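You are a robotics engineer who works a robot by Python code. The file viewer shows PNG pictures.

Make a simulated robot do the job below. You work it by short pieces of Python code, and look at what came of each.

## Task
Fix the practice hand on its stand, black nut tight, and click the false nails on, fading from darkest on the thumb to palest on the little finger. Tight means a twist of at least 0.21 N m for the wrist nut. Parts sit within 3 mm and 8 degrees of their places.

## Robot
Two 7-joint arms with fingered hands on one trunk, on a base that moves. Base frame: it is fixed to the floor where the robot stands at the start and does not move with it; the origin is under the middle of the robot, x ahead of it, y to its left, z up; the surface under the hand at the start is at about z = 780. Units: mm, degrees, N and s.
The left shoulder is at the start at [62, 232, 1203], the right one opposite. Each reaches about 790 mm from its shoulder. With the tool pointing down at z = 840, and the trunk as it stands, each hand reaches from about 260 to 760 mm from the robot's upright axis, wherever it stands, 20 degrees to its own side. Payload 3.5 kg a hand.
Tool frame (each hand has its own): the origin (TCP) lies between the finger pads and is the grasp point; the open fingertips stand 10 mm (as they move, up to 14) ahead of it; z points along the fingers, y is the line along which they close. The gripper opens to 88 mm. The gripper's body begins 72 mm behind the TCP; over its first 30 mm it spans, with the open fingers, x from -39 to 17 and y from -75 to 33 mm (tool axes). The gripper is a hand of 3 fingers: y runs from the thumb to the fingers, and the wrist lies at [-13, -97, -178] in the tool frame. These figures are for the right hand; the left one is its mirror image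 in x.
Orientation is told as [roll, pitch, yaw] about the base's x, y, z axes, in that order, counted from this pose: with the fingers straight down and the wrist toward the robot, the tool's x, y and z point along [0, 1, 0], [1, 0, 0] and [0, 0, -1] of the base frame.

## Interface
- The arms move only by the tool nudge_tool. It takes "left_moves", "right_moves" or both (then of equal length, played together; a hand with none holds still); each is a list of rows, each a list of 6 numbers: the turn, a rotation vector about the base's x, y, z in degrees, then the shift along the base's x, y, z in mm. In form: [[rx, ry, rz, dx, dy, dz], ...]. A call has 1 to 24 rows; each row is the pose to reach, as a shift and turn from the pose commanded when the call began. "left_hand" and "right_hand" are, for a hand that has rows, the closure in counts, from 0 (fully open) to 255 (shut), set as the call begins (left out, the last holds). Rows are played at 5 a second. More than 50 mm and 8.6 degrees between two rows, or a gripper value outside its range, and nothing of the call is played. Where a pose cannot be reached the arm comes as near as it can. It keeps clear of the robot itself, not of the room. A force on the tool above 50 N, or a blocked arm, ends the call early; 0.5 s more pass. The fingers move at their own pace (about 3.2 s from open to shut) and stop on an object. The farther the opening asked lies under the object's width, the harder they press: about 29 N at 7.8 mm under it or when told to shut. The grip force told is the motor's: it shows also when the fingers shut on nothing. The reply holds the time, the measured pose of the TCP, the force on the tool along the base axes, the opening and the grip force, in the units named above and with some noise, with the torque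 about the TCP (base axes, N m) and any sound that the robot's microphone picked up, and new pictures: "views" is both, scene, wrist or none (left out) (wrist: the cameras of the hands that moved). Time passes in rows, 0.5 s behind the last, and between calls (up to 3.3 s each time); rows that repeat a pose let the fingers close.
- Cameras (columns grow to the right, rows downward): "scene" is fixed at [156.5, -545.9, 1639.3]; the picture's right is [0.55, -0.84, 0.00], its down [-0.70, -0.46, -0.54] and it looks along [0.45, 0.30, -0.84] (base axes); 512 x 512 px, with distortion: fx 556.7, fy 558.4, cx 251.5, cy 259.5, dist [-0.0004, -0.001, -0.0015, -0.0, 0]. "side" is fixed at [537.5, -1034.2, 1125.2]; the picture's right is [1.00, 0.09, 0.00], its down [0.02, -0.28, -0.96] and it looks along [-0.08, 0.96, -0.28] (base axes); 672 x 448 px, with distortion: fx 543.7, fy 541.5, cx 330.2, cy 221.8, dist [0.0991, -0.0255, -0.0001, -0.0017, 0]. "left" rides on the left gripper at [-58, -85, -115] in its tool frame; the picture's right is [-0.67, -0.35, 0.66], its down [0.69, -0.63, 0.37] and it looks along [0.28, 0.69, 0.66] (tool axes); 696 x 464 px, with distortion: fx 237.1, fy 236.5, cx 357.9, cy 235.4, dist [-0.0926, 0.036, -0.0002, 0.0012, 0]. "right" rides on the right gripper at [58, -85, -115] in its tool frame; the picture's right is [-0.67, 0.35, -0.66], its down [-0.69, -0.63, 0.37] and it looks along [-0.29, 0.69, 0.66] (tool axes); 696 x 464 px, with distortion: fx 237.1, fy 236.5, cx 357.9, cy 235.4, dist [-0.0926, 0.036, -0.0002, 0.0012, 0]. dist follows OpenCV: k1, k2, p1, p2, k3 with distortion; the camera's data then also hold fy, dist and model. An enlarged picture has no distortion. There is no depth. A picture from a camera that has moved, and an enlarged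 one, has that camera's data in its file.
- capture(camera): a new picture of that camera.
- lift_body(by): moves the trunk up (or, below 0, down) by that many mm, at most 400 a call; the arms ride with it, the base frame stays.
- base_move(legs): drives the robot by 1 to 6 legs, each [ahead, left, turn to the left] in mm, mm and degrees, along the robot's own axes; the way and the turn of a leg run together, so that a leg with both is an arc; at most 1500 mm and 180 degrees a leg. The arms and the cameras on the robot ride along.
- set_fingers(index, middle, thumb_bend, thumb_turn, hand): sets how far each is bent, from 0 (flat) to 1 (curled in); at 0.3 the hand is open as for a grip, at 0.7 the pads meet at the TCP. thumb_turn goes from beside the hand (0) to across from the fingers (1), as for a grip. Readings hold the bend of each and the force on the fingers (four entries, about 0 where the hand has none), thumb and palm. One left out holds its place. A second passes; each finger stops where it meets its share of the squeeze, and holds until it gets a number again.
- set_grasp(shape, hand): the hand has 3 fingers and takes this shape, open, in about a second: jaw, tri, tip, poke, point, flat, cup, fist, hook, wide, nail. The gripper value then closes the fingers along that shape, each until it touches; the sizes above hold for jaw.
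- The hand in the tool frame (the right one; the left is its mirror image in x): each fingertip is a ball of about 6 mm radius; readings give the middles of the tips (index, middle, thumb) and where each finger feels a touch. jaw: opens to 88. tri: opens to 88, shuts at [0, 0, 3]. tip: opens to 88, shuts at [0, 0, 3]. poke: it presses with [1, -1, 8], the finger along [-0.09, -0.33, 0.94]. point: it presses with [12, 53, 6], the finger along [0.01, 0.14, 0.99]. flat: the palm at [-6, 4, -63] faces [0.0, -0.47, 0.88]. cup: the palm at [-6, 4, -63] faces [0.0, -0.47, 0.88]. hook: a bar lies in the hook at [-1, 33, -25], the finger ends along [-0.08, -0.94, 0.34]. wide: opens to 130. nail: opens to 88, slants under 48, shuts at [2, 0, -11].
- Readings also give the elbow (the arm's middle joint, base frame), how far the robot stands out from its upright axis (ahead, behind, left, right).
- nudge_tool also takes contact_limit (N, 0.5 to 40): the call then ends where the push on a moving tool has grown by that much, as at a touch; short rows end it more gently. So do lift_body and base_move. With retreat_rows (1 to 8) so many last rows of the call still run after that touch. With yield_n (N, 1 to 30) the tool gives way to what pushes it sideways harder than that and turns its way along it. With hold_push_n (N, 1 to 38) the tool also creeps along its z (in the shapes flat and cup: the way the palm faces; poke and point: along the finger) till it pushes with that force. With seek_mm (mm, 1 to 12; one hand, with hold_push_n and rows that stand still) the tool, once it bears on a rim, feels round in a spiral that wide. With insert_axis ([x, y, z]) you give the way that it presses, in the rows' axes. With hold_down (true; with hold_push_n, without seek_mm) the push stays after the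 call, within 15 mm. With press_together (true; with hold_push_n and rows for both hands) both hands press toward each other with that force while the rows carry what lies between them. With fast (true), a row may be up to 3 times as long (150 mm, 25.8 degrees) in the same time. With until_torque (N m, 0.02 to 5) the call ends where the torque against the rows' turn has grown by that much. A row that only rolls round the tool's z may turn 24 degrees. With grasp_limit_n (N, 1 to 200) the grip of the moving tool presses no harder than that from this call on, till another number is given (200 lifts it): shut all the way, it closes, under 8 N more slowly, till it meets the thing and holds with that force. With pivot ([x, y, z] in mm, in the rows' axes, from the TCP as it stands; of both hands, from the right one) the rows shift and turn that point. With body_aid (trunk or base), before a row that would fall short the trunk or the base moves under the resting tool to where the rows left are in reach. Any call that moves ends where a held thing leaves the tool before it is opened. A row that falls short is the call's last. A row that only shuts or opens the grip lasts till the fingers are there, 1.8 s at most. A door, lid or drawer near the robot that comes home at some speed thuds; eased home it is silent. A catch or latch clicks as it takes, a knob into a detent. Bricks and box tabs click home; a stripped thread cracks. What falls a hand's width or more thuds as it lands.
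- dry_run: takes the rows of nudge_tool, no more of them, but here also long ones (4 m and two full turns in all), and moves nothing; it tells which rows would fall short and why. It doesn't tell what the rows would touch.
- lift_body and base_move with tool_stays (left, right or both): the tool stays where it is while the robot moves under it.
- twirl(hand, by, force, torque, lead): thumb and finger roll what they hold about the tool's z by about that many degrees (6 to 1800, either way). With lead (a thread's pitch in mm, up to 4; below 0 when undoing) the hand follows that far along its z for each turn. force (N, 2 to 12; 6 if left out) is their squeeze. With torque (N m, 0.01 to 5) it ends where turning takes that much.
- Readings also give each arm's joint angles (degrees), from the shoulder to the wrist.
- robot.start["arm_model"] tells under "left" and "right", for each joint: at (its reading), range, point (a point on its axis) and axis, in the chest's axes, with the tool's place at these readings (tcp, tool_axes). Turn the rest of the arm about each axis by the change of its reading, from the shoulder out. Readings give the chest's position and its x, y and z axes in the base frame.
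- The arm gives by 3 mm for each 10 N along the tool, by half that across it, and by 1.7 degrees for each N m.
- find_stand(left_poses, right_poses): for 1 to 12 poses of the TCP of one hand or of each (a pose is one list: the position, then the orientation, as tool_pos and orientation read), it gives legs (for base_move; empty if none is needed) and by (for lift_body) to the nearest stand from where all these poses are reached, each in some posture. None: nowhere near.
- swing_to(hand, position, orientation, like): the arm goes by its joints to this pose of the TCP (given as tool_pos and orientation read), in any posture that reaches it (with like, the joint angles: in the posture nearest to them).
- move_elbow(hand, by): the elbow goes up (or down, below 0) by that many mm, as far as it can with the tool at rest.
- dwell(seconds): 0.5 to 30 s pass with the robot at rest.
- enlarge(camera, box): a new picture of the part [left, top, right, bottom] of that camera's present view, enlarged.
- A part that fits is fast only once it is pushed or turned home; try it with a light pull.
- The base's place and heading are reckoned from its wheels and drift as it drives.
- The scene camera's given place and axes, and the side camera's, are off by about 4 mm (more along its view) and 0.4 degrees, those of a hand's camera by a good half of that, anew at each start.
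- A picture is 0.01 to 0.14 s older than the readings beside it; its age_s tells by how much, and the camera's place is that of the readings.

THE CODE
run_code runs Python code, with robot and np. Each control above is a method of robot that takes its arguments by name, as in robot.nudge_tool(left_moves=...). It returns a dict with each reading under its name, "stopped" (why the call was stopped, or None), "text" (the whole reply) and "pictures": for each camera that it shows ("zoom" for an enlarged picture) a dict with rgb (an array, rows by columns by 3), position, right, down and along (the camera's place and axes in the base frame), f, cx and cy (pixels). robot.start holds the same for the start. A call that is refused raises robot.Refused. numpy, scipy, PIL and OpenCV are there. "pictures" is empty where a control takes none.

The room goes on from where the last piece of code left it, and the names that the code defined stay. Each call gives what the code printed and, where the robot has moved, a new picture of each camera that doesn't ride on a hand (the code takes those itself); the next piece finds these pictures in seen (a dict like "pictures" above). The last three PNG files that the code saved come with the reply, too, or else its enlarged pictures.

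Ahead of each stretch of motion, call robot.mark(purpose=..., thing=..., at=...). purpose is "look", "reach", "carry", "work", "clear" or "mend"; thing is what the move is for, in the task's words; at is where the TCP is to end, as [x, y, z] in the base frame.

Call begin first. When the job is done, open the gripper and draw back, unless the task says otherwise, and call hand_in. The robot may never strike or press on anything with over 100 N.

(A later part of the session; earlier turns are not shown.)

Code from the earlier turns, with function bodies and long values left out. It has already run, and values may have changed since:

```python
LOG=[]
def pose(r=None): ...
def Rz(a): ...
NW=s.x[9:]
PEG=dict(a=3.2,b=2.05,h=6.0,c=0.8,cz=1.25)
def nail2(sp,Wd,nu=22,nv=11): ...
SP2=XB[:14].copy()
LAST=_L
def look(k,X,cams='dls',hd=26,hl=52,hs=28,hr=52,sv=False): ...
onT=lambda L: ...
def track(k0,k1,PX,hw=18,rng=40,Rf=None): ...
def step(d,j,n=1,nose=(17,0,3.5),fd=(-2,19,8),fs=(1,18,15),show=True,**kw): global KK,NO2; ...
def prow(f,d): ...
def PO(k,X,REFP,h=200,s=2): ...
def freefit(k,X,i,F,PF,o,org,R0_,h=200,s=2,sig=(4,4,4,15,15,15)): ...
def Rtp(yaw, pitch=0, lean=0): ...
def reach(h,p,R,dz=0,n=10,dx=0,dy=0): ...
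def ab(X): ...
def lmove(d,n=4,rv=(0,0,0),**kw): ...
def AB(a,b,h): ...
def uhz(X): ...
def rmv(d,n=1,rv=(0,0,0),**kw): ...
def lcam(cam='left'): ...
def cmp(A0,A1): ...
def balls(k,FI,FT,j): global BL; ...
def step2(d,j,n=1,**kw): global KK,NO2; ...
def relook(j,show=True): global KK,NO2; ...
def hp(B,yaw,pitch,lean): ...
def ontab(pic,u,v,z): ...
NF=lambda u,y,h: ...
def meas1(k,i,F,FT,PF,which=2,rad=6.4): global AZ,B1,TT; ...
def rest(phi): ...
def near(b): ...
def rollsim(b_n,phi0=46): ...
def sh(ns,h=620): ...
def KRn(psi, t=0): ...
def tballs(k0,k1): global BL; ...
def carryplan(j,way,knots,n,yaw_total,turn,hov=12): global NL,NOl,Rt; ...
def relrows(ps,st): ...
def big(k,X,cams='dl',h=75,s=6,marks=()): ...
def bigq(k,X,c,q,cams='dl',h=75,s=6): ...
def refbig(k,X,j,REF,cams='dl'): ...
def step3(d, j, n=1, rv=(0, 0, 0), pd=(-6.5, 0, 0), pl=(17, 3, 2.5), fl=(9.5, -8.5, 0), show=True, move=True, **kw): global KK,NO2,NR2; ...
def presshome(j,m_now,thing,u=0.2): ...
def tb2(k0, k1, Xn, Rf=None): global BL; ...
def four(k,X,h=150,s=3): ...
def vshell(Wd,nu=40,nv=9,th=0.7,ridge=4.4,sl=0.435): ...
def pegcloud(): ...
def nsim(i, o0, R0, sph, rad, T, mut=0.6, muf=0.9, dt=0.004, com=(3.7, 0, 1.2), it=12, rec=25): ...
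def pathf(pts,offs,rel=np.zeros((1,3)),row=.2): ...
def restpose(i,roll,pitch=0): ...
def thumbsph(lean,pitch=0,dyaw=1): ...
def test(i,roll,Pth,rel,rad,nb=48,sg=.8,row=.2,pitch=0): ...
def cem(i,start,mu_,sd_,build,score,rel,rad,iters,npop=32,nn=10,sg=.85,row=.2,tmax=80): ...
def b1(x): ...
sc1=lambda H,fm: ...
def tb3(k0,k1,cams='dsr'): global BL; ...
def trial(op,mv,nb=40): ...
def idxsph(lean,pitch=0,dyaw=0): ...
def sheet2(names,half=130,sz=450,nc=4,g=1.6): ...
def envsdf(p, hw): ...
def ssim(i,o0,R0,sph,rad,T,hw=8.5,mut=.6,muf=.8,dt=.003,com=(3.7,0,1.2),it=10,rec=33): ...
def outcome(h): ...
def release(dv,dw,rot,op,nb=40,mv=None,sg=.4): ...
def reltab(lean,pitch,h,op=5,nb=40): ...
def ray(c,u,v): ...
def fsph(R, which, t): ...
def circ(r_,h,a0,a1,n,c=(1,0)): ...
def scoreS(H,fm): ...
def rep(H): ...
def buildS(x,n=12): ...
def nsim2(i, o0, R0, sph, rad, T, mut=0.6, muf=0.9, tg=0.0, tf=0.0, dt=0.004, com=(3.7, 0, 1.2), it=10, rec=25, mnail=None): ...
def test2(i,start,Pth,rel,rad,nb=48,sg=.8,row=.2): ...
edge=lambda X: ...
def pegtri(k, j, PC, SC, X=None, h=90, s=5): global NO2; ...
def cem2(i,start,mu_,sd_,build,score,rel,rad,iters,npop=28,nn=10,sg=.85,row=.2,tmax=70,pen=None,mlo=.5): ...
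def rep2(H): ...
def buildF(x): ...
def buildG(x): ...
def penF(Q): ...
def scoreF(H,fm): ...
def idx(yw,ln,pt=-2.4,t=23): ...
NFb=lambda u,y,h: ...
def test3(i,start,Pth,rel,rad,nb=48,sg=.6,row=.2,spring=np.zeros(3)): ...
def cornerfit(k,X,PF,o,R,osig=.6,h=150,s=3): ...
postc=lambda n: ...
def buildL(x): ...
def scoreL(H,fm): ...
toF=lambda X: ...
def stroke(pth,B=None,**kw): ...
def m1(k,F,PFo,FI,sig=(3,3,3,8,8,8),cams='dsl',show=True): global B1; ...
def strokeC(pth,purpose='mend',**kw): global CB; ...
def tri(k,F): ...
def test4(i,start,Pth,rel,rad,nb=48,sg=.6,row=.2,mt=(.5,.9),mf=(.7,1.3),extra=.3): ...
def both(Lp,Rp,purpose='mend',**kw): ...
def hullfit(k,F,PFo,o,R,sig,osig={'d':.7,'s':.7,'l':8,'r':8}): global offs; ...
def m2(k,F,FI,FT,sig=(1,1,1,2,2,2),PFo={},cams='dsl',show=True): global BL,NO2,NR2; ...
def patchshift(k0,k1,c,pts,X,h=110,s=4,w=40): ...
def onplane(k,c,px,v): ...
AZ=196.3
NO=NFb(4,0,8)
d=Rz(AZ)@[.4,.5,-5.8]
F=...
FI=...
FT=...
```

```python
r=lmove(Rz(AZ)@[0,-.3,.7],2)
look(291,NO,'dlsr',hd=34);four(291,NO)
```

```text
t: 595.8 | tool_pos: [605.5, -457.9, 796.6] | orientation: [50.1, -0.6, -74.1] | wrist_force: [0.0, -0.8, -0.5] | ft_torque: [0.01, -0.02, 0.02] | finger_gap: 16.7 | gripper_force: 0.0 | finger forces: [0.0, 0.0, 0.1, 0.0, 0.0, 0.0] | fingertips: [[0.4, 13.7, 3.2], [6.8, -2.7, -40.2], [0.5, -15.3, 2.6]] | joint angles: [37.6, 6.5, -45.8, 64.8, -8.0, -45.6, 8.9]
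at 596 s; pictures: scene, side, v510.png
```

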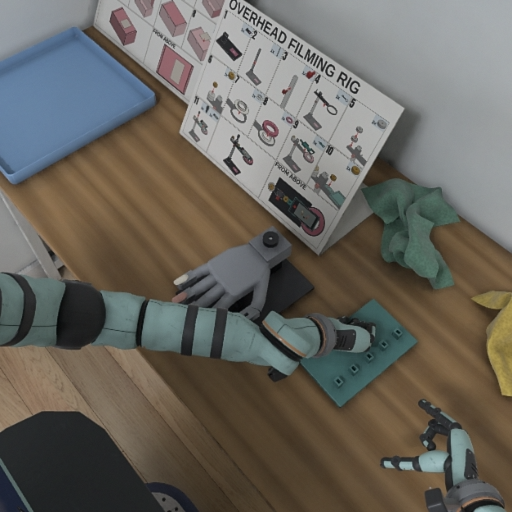

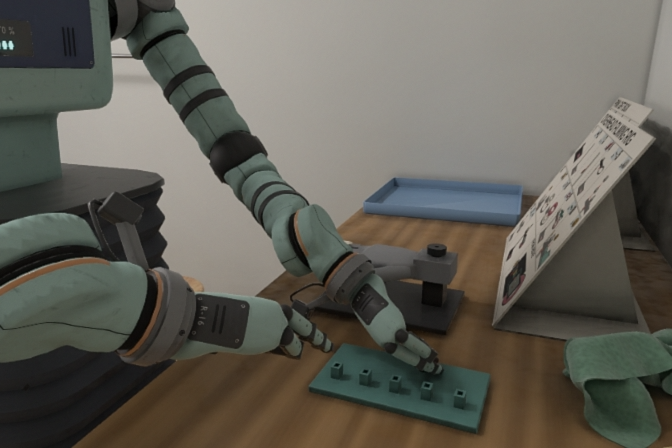

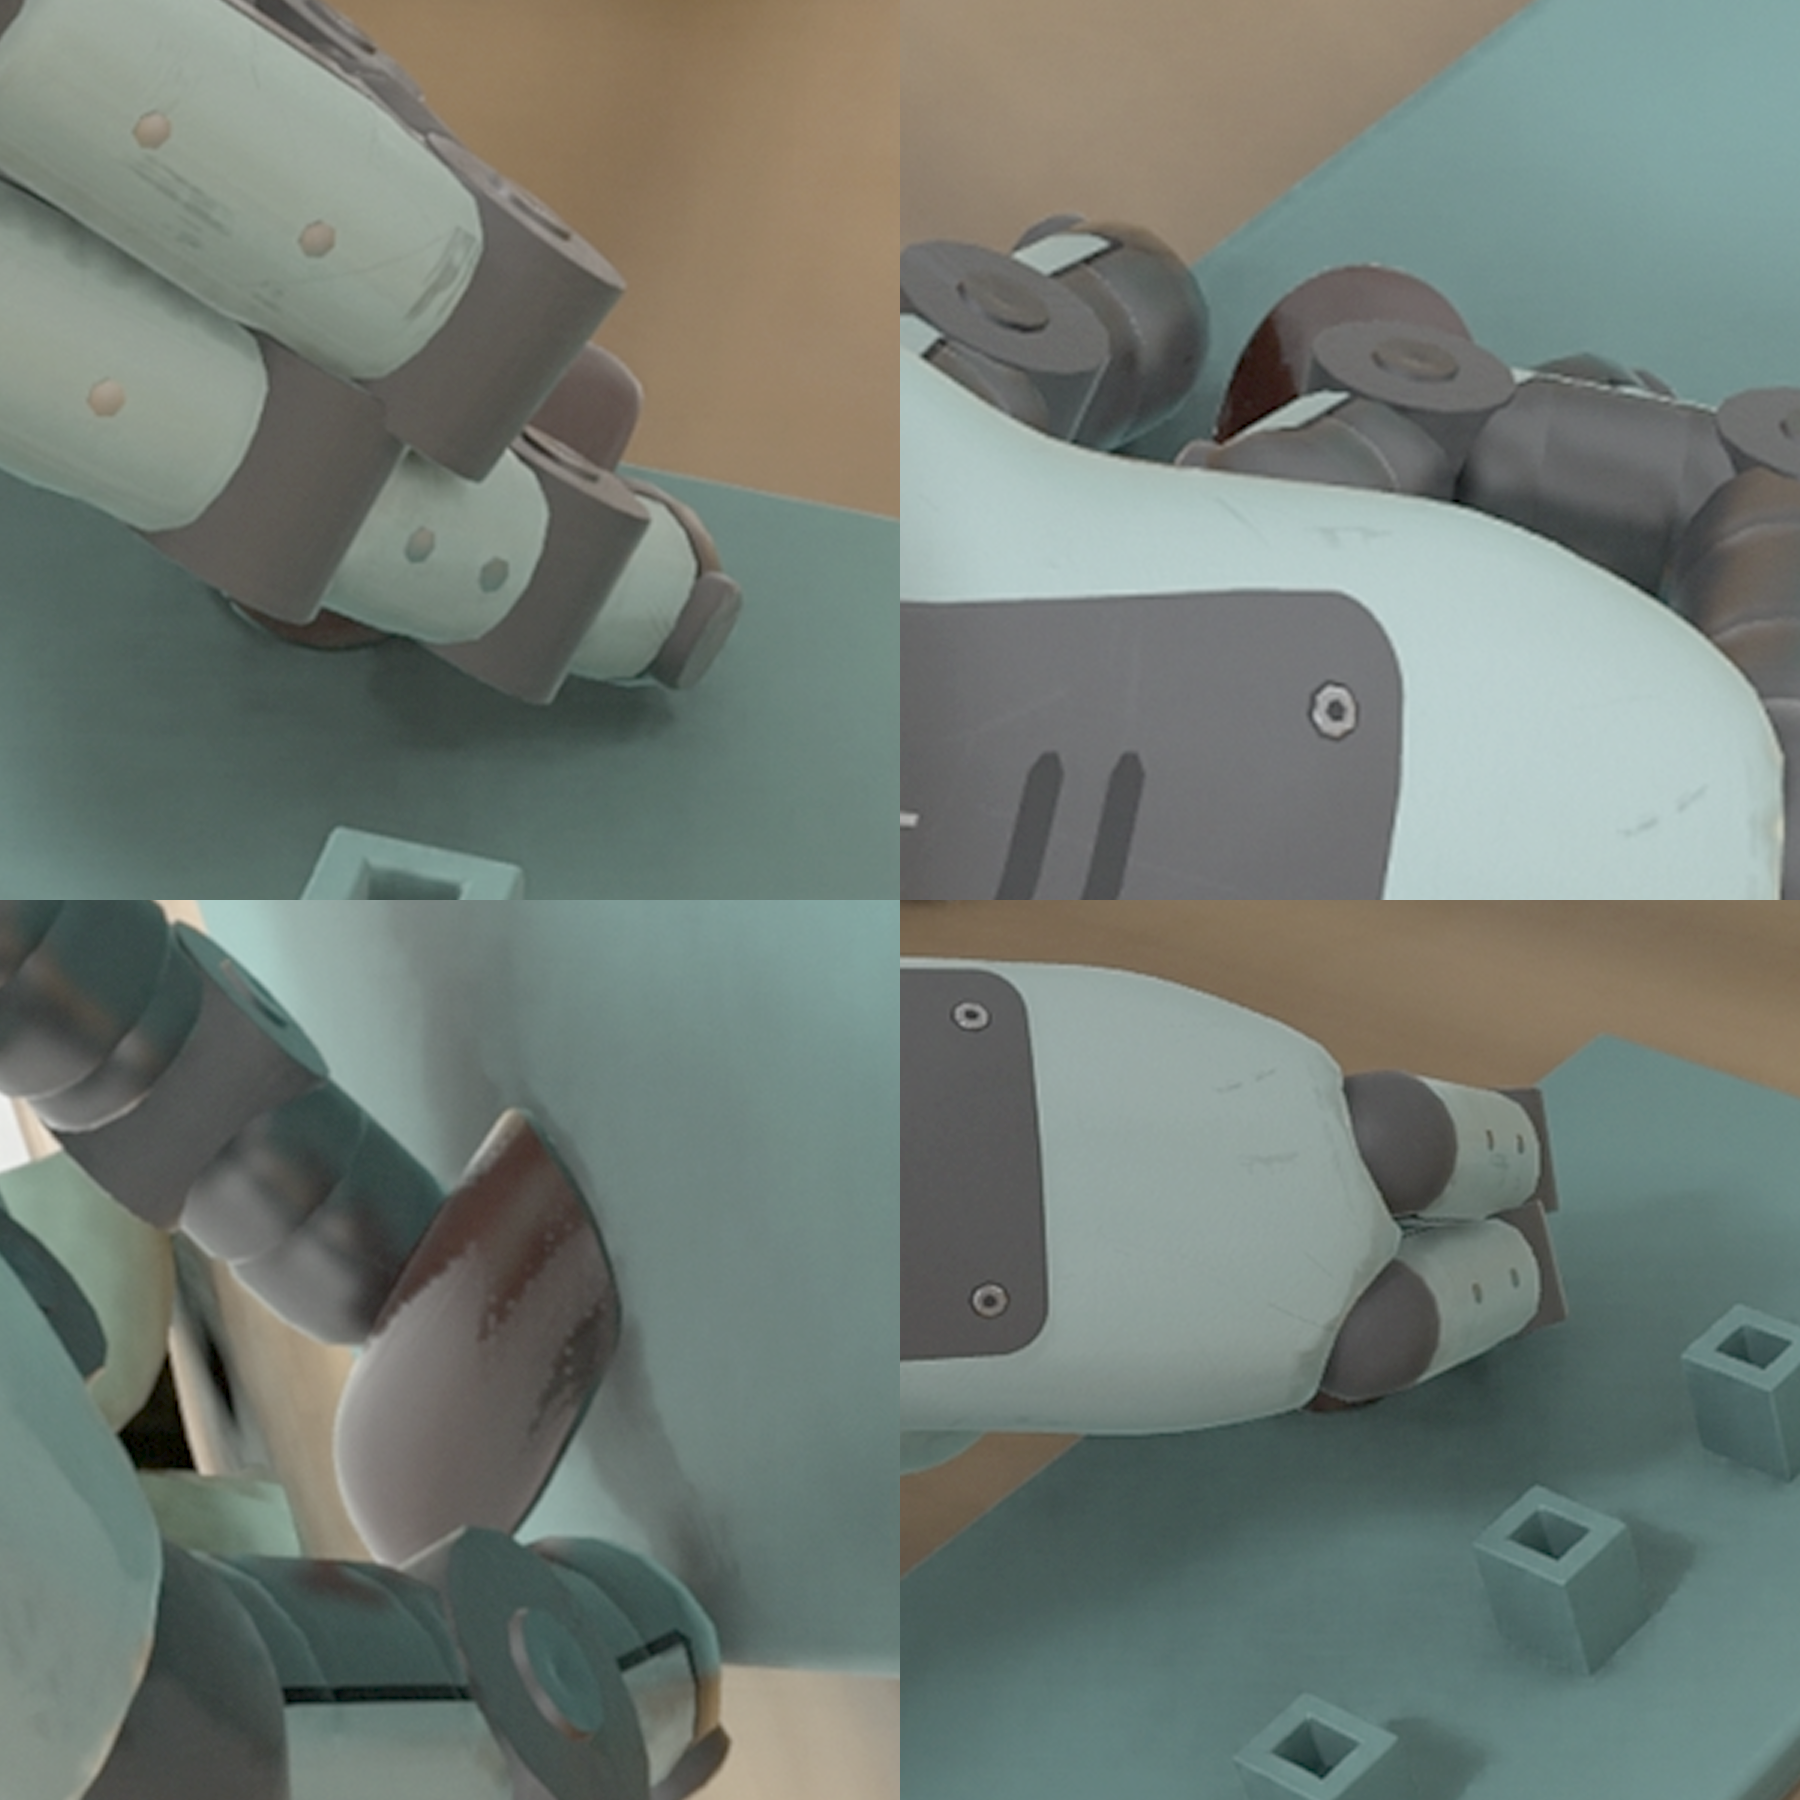

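```python
F={'d':[(595,345),(620,361),(642,400),(631,440),(250,622),(330,650),(390,634)],
's':[(1372,265),(1320,277),(1272,319),(1240,369),(1218,425),(1430,279),(1470,328)],
'l':[(517,1108),(567,1158),(606,1238),(622,1310),(598,1385),(546,1482),(356,1522),(335,1447),(350,1372),(412,1251),(469,1167)]}
FI={'l':[(440,1186),(355,1346),(305,1335),(283,1322)],'d':[(657,487),(692,514),(714,554)],'s':[(1587,353),(1553,362),(1622,366)]}
FT={'l':[(538,1541),(588,1538),(643,1557),(695,1606),(719,1667),(720,1710)],'s':[(1121,222),(1171,247),(1202,292),(1210,337),(1192,387),(1153,423)]}
m2(291,F,FI,FT,sig=(.6,.6,.4,2,2,2),show=False)
```

```text
cost 9.6 {'d291_n': array([1.7, 0.9]), 's291_n': array([2.6, 0.6]), 'l291_n': array([-12.9,   8.3])}
nail [-0.03 -0.36  5.88] [ 0.76 28.44  0.73] (np.float64(5.73), np.float64(0.23)) (np.float64(6.47), np.float64(0.39))
balls rel (level frame) [[ -0.87  13.6    7.06]
 [ -0.39 -16.2    6.86]]
in nail [[ -0.92  13.61   0.05]
 [ -0.74 -16.19   0.32]] 
read [[ -3.66  14.53   0.17]
 [ -3.94 -14.47   0.64]] 
in tool [[ -1.8   12.82   4.79]
 [ -2.22 -16.97   4.19]]
at 596 s; pictures: none, as the robot has not moved
```

```python
r=lmove(Rz(AZ)@[.45,.35,.1],1)
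look(292,NO,'dlsr',hd=34);four(292,NO)
```

```text
t: 596.2 | tool_pos: [605.7, -457.6, 798.3] | orientation: [50.1, -0.6, -74.1] | wrist_force: [0.4, -0.6, -0.1] | ft_torque: [0.0, -0.02, 0.03] | finger_gap: 16.6 | gripper_force: 0.0 | finger forces: [0.0, 0.0, 0.1, 0.1, 0.0, 0.0] | fingertips: [[0.4, 13.7, 3.2], [6.8, -2.7, -40.2], [0.5, -15.3, 2.6]] | joint angles: [37.6, 6.4, -45.8, 64.8, -8.0, -45.8, 8.9]
at 596 s; pictures: scene, side, v511.png
```

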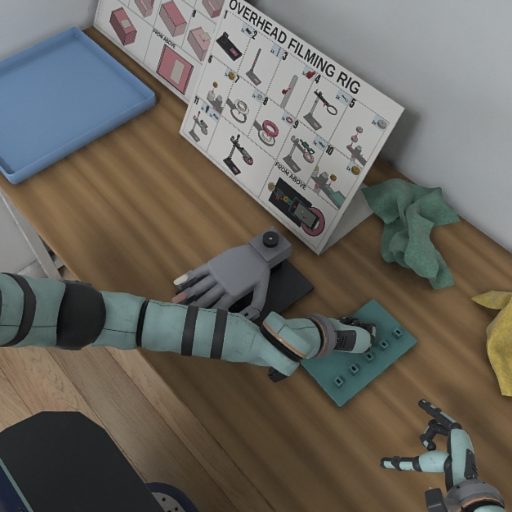

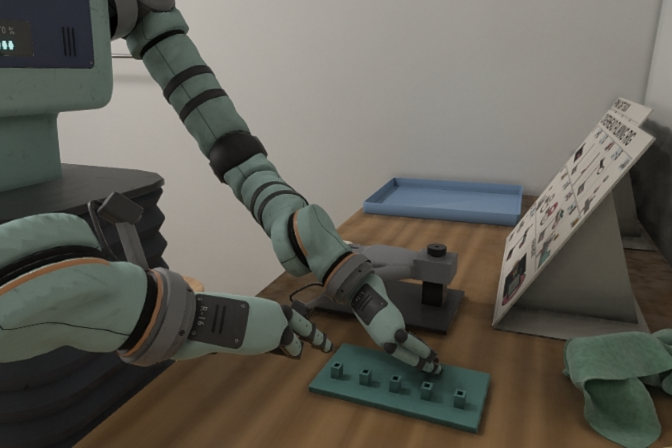

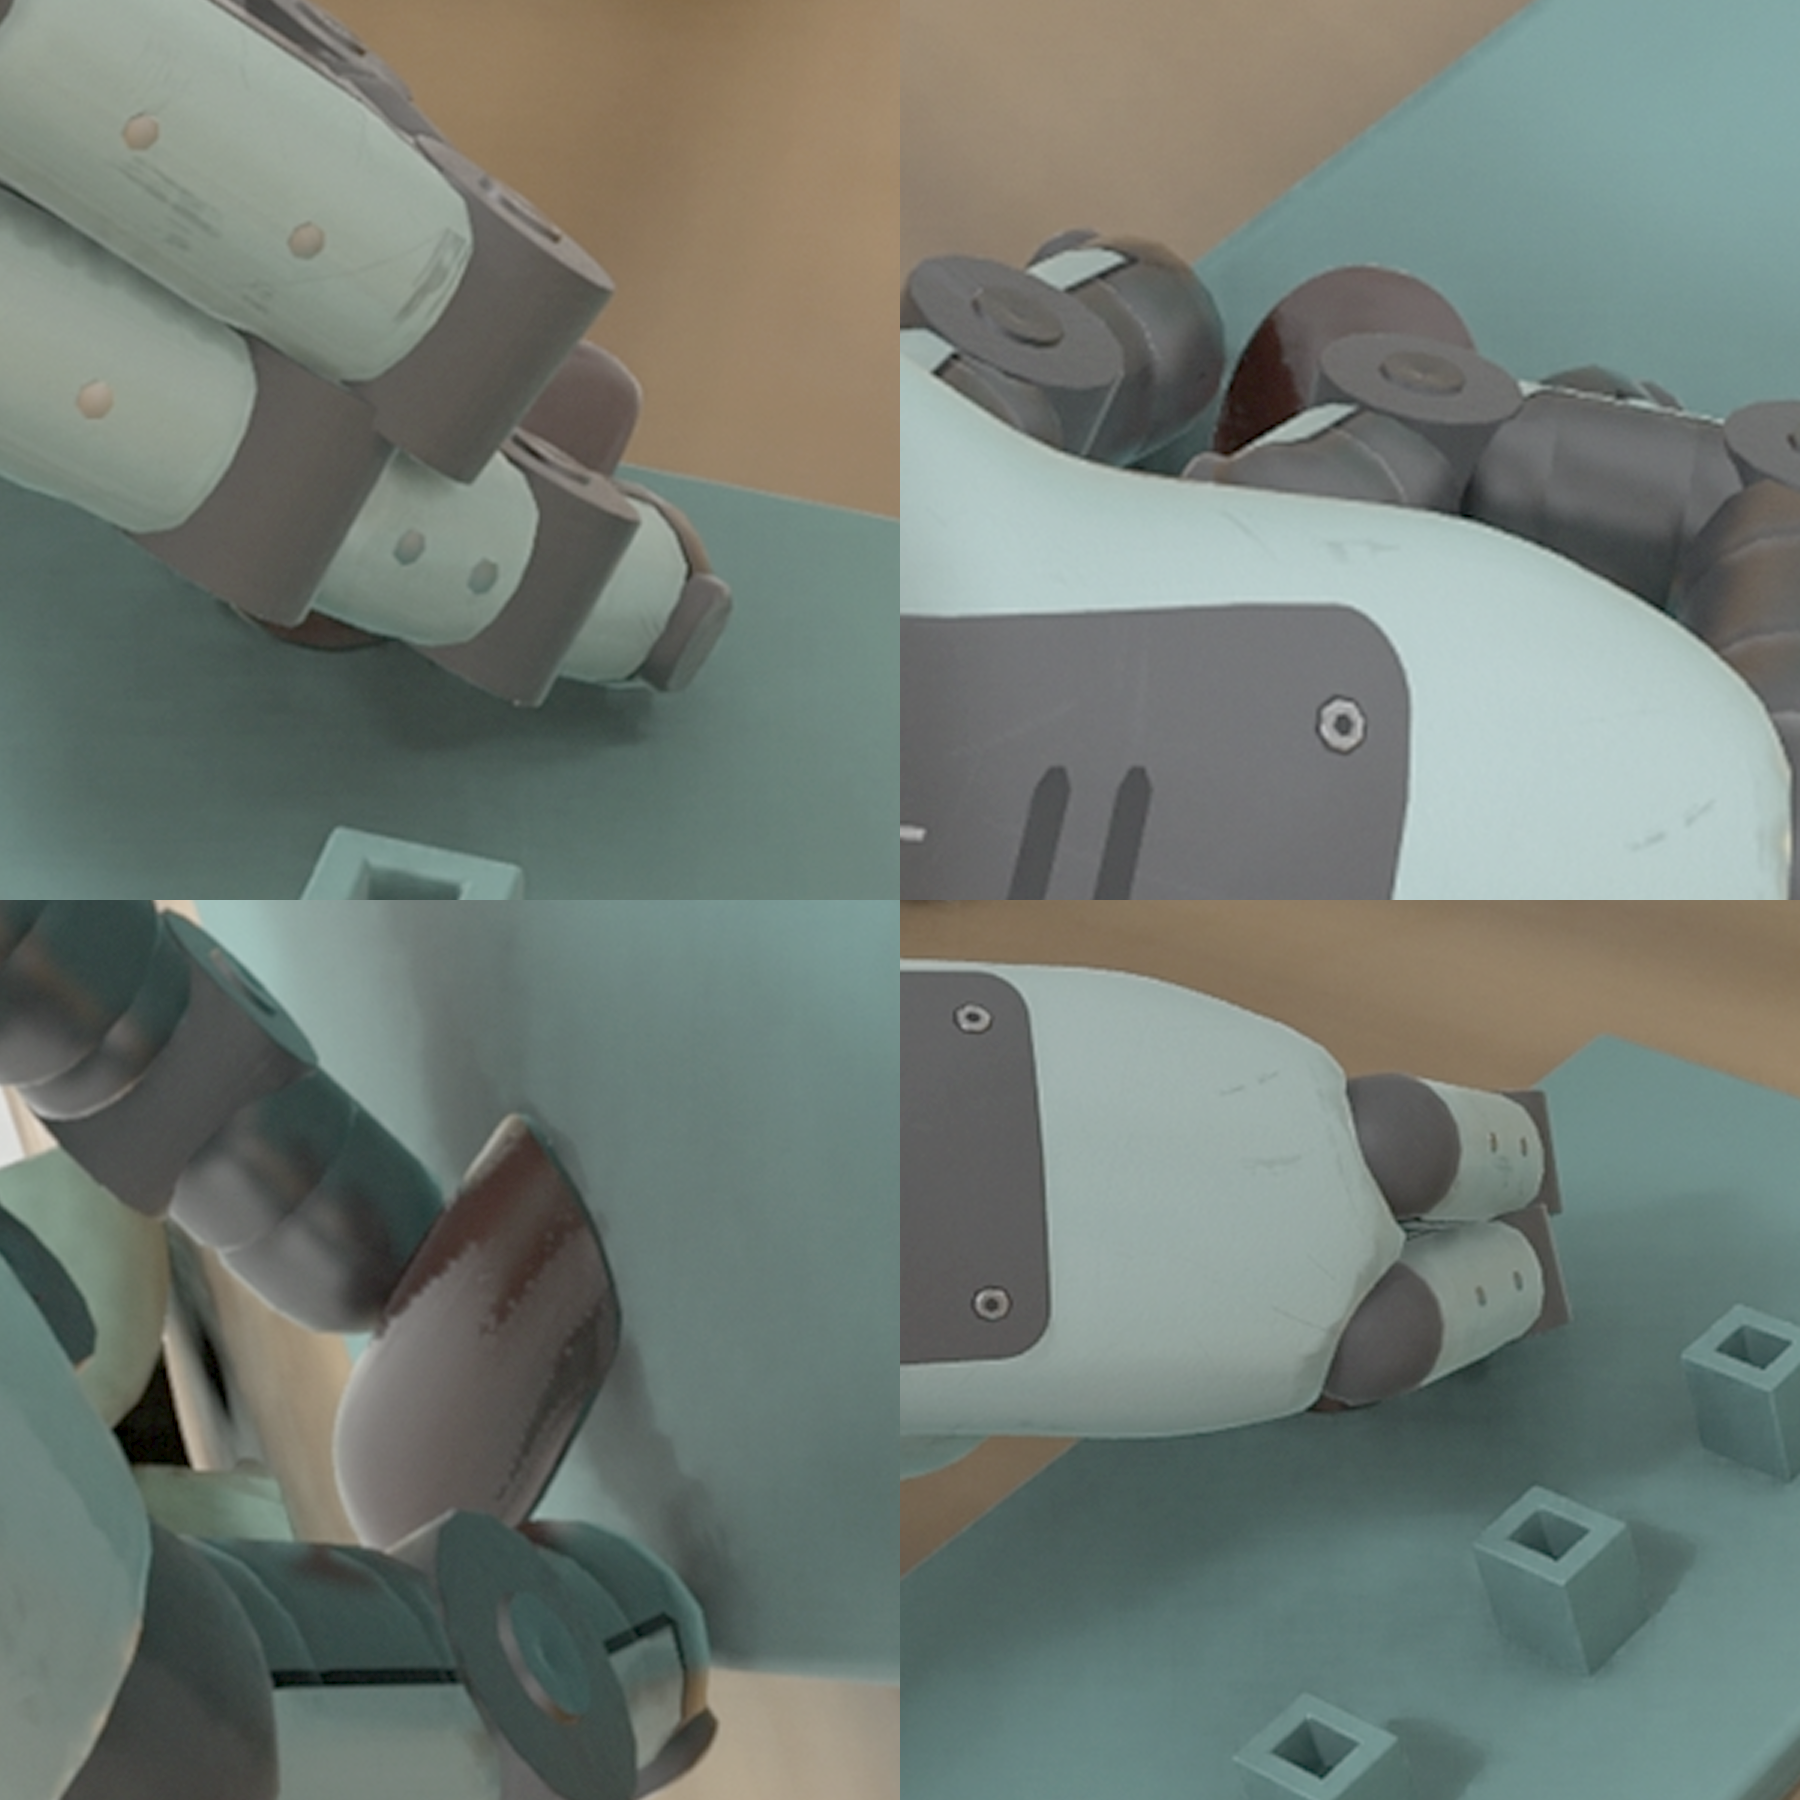

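```python
import inspect
look(293,NO,'dlsr',hd=34)
four(293,NO,150,3) if 'X' in inspect.signature(four).parameters else None
```

```text
at 596 s; pictures: v512.png
```

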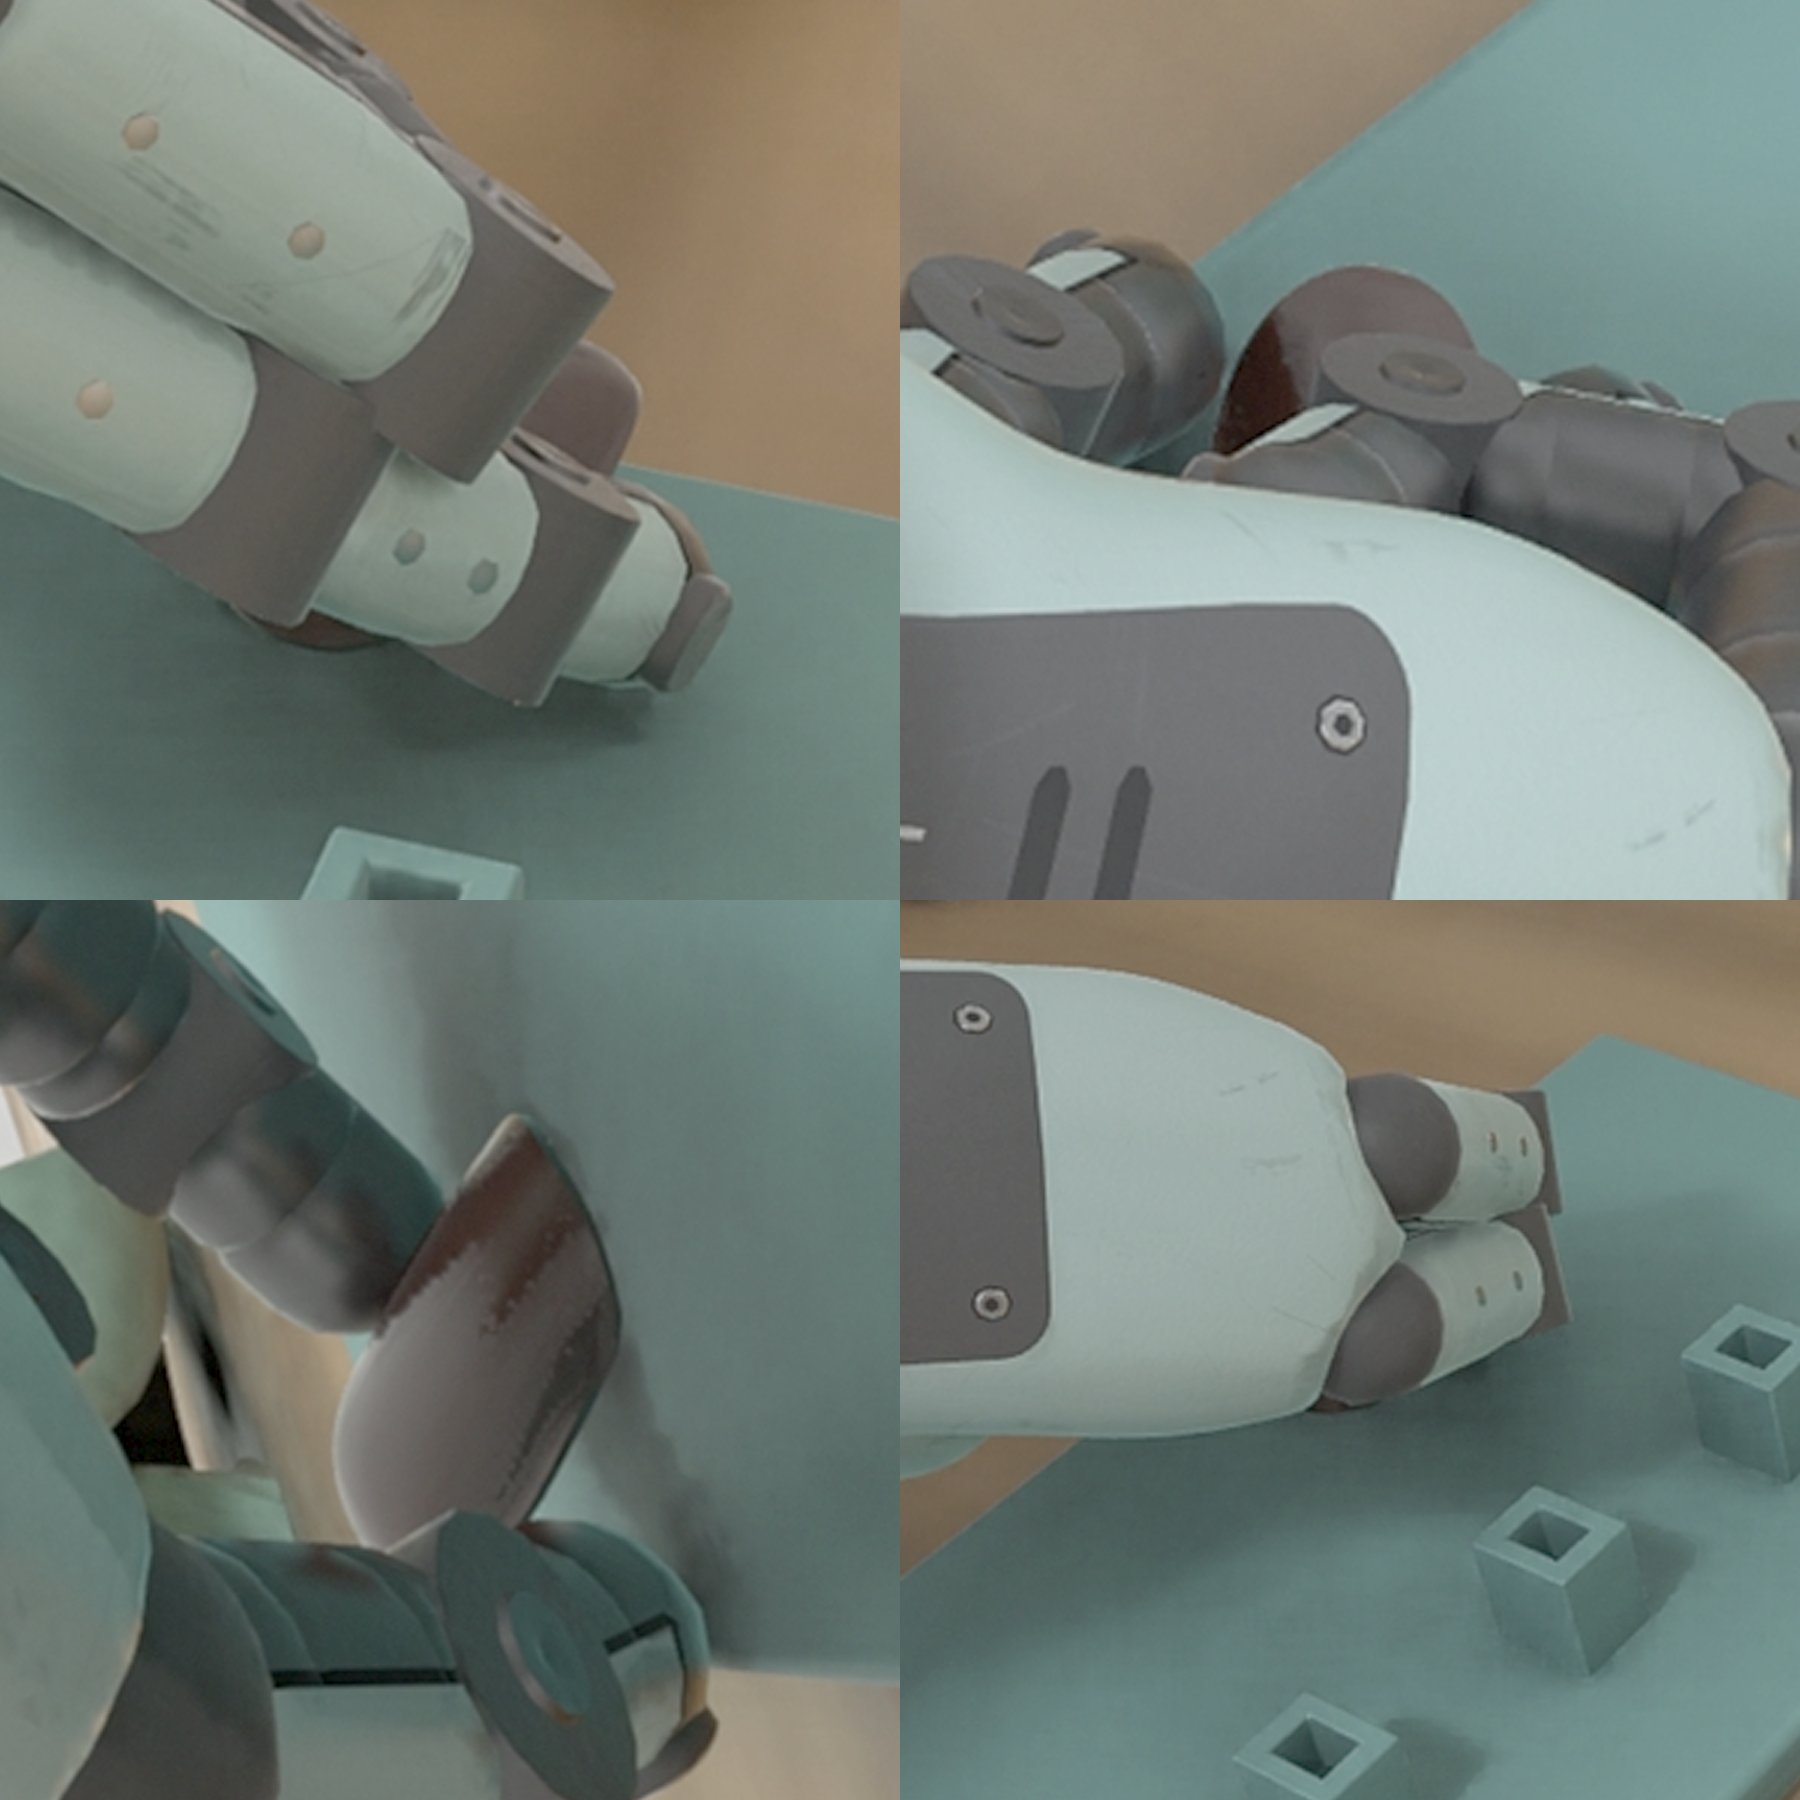

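```python
print(len(LOG));print([k for k in LOG[-1].keys()])
def row(r):
    t=r.get('t');ff=r.get('left_finger forces');ft=np.array(r['left_fingertips']);to=[k for k in r if 'touch' in k]
    return t,r['left_tool_pos'],r['left_orientation'],r['left_finger_gap'],r['left_gripper_force'],ff[0] if ff else None,ff[4] if ff else None,[r[k] for k in to if k.startswith('left')]
for r in LOG[-26:]:
    print(*row(r))
print(NW)
```

```text
278
['stopped', 'text', 't', 'left_tool_pos', 'left_orientation', 'left_wrist_force', 'left_ft_torque', 'left_finger_gap', 'left_gripper_force', 'left_shape', 'left_bend', 'left_finger forces', 'left_fingertips', 'left_joint angles', 'left_elbow', 'right_tool_pos', 'right_orientation', 'right_wrist_force', 'right_ft_torque', 'right_finger_gap', 'right_gripper_force', 'right_shape', 'right_bend', 'right_finger forces', 'right_fingertips', 'right_joint angles', 'right_elbow', "left joints allow a turn about the tool's z of", 'trunk travel left (down, up)', 'robot x, y, heading', 'stands out', 'chest position', 'chest axes', 'pictures']
558.6 [616.9, -466.8, 801.9] [44.2, -2.5, -93.0] 25.6 0.0 0.0 0.0 []
561.3 [611.9, -497.2, 807.4] [14.2, 3.7, -85.9] 25.7 0.0 0.0 0.0 []
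562.6 [607.8, -495.6, 804.7] [14.1, 3.5, -85.8] 25.7 0.0 0.0 0.0 []
563.5 [609.5, -489.4, 807.4] [14.1, 3.5, -85.8] 25.7 0.0 0.0 0.0 []
565.4 [613.4, -487.0, 805.1] [14.1, 3.6, -85.9] 25.7 0.1 0.0 0.0 []
566.4 [611.6, -482.6, 808.9] [14.1, 3.4, -85.9] 25.7 0.0 0.0 0.1 []
567.4 [609.8, -492.6, 802.8] [14.1, 3.6, -85.9] 25.7 0.0 0.1 0.0 []
568.7 [607.9, -489.5, 800.1] [14.0, 3.5, -85.8] 24.7 0.0 0.6 0.0 [[[-6.3, 22.1, -3.9], None, None]]
570.2 [608.0, -467.3, 809.9] [14.0, 3.5, -85.8] 25.0 0.0 0.1 0.0 []
573.7 [608.1, -466.9, 809.8] [13.9, 3.5, -85.8] 25.4 0.0 0.1 0.0 []
575.1 [609.5, -462.5, 810.8] [14.1, 3.4, -85.9] 27.1 0.1 1.5 0.1 [[[-2.2, 20.2, 9.2], None, None]]
576.2 [609.5, -462.6, 810.5] [14.1, 3.5, -85.9] 25.3 0.0 1.7 0.1 [[[-1.8, 20.6, 9.4], None, None]]
578.5 [610.8, -449.3, 818.3] [14.0, 3.5, -85.9] 27.0 0.0 0.0 0.0 []
579.4 [610.4, -445.4, 819.9] [14.1, 3.5, -85.9] 27.0 0.1 0.0 0.0 []
583.7 [600.9, -460.8, 798.7] [49.7, -2.1, -69.0] 27.0 0.0 0.0 0.0 []
584.8 [603.6, -460.3, 797.8] [49.8, -2.0, -69.9] 22.8 0.5 0.1 0.0 []
586.5 [603.1, -461.3, 799.1] [49.8, -2.3, -71.0] 17.5 0.0 0.0 0.1 []
587.4 [602.5, -459.4, 797.4] [49.8, -2.3, -71.0] 17.5 0.0 0.2 0.0 []
588.3 [602.3, -459.5, 797.4] [49.9, -2.4, -70.8] 14.6 1.2 1.2 1.1 [[[-1.0, 8.4, 4.1], None, [-1.1, -7.4, 3.9]]]
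589.6 [604.1, -460.1, 805.2] [49.9, -2.4, -70.8] 13.2 1.8 1.0 1.2 [[[-0.8, 9.1, 6.3], None, [-0.9, -7.3, 2.3]]]
590.6 [604.0, -460.0, 804.9] [49.9, -2.3, -70.9] 13.2 1.7 1.0 1.2 [[[-0.7, 9.2, 4.7], None, [-1.2, -6.5, 2.9]]]
591.8 [591.5, -451.5, 839.1] [41.2, -2.5, -82.7] 11.0 0.1 0.1 0.0 []
593.7 [606.1, -459.0, 803.5] [50.1, -0.6, -74.1] 23.1 0.2 0.0 0.1 []
595.0 [604.7, -459.2, 796.3] [50.1, -0.6, -74.1] 16.4 0.0 0.3 0.7 [[[-3.2, 15.8, 10.3], None, [-2.0, -17.1, 9.6]]]
595.8 [605.5, -457.9, 796.6] [50.1, -0.6, -74.1] 16.7 0.0 0.0 0.0 []
596.2 [605.7, -457.6, 798.3] [50.1, -0.6, -74.1] 16.6 0.0 0.0 0.0 []
[14.33 12.3  15.74 13.5  13.65]
at 596 s; pictures: none, as the robot has not moved
```

```python
prev=False
for r in LOG:
    to=[r[k] for k in r if 'touch' in k and k.startswith('left')]
    two=bool(to) and to[0][0] is not None and to[0][2] is not None
    if two or prev:
        ff=r['left_finger forces'];ft=np.array(r['left_fingertips'])
        s=''
        if two:
            a=np.array(to[0][0])-ft[0];b=np.array(to[0][2])-ft[2];s=f'{a.round(1)} {b.round(1)}'
        print(r['t'],r['left_tool_pos'],r['left_orientation'],r['left_finger_gap'],ff[0],ff[4],ft[0],ft[2],s)
    prev=two
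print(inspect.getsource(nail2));print(SP2,PEG)
```

```text
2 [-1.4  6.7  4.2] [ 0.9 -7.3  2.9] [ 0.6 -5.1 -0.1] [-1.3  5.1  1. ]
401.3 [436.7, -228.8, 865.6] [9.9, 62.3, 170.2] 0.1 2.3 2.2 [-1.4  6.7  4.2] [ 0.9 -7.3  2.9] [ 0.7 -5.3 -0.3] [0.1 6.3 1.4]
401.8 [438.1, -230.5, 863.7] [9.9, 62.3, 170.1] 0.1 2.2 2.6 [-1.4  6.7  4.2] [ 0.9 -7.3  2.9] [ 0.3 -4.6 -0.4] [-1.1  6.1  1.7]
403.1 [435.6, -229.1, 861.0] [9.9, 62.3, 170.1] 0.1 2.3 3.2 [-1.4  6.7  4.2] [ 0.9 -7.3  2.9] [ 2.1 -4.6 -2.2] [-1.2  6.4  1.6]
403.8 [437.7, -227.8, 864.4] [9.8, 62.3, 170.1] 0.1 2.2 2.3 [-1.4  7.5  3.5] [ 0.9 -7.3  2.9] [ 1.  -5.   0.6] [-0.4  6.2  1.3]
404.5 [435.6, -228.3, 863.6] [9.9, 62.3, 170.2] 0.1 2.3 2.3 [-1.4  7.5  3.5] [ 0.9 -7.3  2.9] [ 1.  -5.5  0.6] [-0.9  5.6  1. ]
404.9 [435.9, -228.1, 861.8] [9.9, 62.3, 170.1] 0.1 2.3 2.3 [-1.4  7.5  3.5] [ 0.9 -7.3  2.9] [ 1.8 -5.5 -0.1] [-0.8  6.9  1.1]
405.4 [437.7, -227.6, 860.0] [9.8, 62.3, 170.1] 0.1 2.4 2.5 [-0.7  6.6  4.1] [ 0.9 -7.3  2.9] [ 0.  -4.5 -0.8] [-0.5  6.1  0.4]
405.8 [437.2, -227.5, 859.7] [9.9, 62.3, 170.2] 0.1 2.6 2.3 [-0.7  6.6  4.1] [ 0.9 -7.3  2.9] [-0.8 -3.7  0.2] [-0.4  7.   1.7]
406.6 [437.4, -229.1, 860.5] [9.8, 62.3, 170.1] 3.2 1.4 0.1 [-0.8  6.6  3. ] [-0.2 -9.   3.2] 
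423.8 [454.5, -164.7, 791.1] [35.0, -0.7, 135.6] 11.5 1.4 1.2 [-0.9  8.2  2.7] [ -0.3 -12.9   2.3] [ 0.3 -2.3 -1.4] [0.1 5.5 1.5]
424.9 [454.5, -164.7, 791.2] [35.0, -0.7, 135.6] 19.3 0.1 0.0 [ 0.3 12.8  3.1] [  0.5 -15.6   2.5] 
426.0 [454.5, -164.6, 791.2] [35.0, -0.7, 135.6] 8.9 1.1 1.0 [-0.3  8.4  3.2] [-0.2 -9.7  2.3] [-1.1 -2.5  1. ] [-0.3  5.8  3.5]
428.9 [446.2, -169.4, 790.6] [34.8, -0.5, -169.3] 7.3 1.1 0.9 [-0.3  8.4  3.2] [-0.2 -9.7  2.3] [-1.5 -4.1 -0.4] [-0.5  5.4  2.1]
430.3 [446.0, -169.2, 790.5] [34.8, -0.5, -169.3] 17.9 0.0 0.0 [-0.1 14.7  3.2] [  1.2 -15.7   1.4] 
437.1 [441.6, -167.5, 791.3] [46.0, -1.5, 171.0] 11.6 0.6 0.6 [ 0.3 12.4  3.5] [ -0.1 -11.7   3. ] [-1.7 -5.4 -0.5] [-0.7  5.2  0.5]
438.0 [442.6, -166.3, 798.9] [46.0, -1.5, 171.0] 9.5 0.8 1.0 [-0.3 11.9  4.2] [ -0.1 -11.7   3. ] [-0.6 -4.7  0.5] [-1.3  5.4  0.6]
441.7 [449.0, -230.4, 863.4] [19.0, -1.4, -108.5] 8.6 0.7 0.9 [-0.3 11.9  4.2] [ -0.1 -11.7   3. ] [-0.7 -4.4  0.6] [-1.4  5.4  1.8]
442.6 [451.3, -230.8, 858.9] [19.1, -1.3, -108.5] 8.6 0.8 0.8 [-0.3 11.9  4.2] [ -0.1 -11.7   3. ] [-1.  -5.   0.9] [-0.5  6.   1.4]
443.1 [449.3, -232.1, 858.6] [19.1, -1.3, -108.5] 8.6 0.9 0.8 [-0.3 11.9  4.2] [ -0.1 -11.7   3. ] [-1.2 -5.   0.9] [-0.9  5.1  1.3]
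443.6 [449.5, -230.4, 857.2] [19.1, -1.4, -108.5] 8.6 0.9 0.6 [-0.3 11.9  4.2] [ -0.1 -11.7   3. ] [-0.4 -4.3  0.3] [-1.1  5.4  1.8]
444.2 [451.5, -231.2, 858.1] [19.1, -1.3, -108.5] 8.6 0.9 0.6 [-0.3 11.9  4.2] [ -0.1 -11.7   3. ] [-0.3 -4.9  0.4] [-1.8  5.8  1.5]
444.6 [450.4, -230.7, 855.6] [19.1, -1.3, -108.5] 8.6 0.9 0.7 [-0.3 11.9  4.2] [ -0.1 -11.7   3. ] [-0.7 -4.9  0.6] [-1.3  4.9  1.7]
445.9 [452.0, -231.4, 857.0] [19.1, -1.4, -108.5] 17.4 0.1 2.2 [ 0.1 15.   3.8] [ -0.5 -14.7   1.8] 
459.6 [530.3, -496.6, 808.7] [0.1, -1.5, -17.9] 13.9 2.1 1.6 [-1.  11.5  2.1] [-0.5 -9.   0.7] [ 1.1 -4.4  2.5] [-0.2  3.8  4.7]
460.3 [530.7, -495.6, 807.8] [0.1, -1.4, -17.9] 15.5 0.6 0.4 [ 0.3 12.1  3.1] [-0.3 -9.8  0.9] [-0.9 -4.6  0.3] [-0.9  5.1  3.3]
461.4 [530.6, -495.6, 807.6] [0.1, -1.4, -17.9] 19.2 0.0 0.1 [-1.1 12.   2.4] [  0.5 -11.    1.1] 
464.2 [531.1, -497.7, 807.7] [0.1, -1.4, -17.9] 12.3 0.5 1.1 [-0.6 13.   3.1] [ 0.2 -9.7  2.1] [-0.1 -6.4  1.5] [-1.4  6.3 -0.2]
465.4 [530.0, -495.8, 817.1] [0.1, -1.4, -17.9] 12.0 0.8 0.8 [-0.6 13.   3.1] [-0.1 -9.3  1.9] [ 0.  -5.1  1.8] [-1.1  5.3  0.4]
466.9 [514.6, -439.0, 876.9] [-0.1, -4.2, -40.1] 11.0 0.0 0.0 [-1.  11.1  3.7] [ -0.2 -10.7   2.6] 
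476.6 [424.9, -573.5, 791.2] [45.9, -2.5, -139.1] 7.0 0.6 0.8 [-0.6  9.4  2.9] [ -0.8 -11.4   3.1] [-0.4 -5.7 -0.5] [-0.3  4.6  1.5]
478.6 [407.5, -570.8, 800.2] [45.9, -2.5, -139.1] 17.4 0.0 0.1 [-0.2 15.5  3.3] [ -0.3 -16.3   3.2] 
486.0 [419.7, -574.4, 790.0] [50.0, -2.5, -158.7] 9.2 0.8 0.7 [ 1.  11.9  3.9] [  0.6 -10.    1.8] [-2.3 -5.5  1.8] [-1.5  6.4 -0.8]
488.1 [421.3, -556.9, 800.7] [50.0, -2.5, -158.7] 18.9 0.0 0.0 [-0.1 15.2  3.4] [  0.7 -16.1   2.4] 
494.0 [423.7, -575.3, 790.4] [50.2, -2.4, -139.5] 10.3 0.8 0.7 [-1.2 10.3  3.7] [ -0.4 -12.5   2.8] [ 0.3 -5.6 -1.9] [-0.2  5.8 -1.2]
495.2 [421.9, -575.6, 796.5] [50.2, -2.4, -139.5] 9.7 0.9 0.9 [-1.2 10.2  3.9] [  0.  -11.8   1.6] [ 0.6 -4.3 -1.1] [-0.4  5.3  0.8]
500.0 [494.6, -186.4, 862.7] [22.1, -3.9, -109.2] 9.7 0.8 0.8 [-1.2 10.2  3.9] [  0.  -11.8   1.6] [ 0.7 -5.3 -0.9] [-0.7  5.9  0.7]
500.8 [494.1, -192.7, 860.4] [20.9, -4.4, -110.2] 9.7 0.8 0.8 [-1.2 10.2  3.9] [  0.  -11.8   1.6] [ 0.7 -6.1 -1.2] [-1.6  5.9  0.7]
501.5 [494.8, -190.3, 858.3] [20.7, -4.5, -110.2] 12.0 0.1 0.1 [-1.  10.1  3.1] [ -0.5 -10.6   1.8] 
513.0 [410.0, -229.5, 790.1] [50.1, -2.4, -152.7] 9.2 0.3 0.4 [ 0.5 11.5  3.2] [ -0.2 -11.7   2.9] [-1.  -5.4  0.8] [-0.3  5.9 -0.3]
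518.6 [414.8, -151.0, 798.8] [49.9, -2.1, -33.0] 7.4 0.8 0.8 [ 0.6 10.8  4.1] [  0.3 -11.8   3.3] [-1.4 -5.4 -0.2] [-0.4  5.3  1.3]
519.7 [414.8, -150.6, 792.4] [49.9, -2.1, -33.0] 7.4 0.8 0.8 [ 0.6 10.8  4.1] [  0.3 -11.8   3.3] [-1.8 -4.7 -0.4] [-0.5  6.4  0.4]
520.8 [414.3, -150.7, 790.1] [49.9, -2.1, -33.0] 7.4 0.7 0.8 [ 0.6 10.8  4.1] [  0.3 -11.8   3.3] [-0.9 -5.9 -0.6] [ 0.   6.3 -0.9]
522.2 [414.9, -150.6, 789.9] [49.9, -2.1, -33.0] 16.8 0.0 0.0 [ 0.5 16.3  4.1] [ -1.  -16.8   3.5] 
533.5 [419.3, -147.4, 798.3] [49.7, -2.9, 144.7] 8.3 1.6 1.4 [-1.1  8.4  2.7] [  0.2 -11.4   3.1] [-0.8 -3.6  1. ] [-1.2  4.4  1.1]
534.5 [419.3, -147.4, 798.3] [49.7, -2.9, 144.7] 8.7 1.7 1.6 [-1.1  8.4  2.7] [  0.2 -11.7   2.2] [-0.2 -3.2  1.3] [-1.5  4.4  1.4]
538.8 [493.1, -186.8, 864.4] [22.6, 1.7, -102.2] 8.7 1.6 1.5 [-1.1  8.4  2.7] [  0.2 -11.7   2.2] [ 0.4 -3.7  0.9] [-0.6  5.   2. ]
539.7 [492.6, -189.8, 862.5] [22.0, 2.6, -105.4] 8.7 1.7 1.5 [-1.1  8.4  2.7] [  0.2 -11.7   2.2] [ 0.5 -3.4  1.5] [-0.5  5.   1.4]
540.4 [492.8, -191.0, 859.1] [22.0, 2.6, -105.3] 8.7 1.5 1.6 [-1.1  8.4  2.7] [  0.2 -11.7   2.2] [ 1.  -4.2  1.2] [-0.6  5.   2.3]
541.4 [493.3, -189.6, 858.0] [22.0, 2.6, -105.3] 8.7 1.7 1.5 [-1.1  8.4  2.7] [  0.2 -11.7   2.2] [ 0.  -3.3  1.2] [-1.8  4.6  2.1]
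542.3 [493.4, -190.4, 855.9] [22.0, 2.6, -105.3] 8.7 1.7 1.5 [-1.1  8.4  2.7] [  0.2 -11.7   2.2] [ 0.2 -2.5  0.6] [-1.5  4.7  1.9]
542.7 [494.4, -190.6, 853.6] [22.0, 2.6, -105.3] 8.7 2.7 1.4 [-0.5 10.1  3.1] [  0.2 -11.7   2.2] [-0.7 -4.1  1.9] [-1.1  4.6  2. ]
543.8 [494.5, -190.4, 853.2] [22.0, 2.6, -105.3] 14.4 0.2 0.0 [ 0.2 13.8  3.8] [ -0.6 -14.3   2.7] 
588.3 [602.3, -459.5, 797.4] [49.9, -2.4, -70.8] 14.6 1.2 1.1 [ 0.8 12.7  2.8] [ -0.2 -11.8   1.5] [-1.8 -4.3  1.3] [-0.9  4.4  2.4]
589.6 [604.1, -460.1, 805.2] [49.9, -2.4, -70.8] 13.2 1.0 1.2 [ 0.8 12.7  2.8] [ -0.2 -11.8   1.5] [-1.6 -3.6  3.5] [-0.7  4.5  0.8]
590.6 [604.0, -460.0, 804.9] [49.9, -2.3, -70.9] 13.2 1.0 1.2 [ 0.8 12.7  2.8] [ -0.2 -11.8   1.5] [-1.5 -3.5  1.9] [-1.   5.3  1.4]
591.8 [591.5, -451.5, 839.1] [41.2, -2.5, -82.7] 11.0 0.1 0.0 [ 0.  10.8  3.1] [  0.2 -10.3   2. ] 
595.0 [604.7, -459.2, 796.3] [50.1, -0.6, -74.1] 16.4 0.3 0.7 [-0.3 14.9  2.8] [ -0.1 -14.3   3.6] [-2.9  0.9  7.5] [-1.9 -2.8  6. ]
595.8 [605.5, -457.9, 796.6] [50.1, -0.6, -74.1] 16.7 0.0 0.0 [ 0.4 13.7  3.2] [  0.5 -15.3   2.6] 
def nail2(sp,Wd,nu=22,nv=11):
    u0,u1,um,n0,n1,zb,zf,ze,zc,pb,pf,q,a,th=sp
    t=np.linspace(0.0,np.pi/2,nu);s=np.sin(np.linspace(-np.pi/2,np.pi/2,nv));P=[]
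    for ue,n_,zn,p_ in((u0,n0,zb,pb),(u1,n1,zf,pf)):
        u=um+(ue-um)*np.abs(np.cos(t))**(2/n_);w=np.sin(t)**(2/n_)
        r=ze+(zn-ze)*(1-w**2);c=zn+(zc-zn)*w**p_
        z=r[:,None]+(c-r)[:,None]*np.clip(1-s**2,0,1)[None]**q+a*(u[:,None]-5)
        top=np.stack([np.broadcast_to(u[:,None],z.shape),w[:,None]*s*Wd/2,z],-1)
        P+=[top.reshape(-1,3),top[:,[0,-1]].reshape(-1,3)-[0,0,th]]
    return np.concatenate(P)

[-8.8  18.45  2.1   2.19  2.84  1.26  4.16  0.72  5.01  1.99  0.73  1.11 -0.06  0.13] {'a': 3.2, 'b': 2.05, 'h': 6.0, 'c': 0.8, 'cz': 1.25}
at 596 s; pictures: none, as the robot has not moved
```

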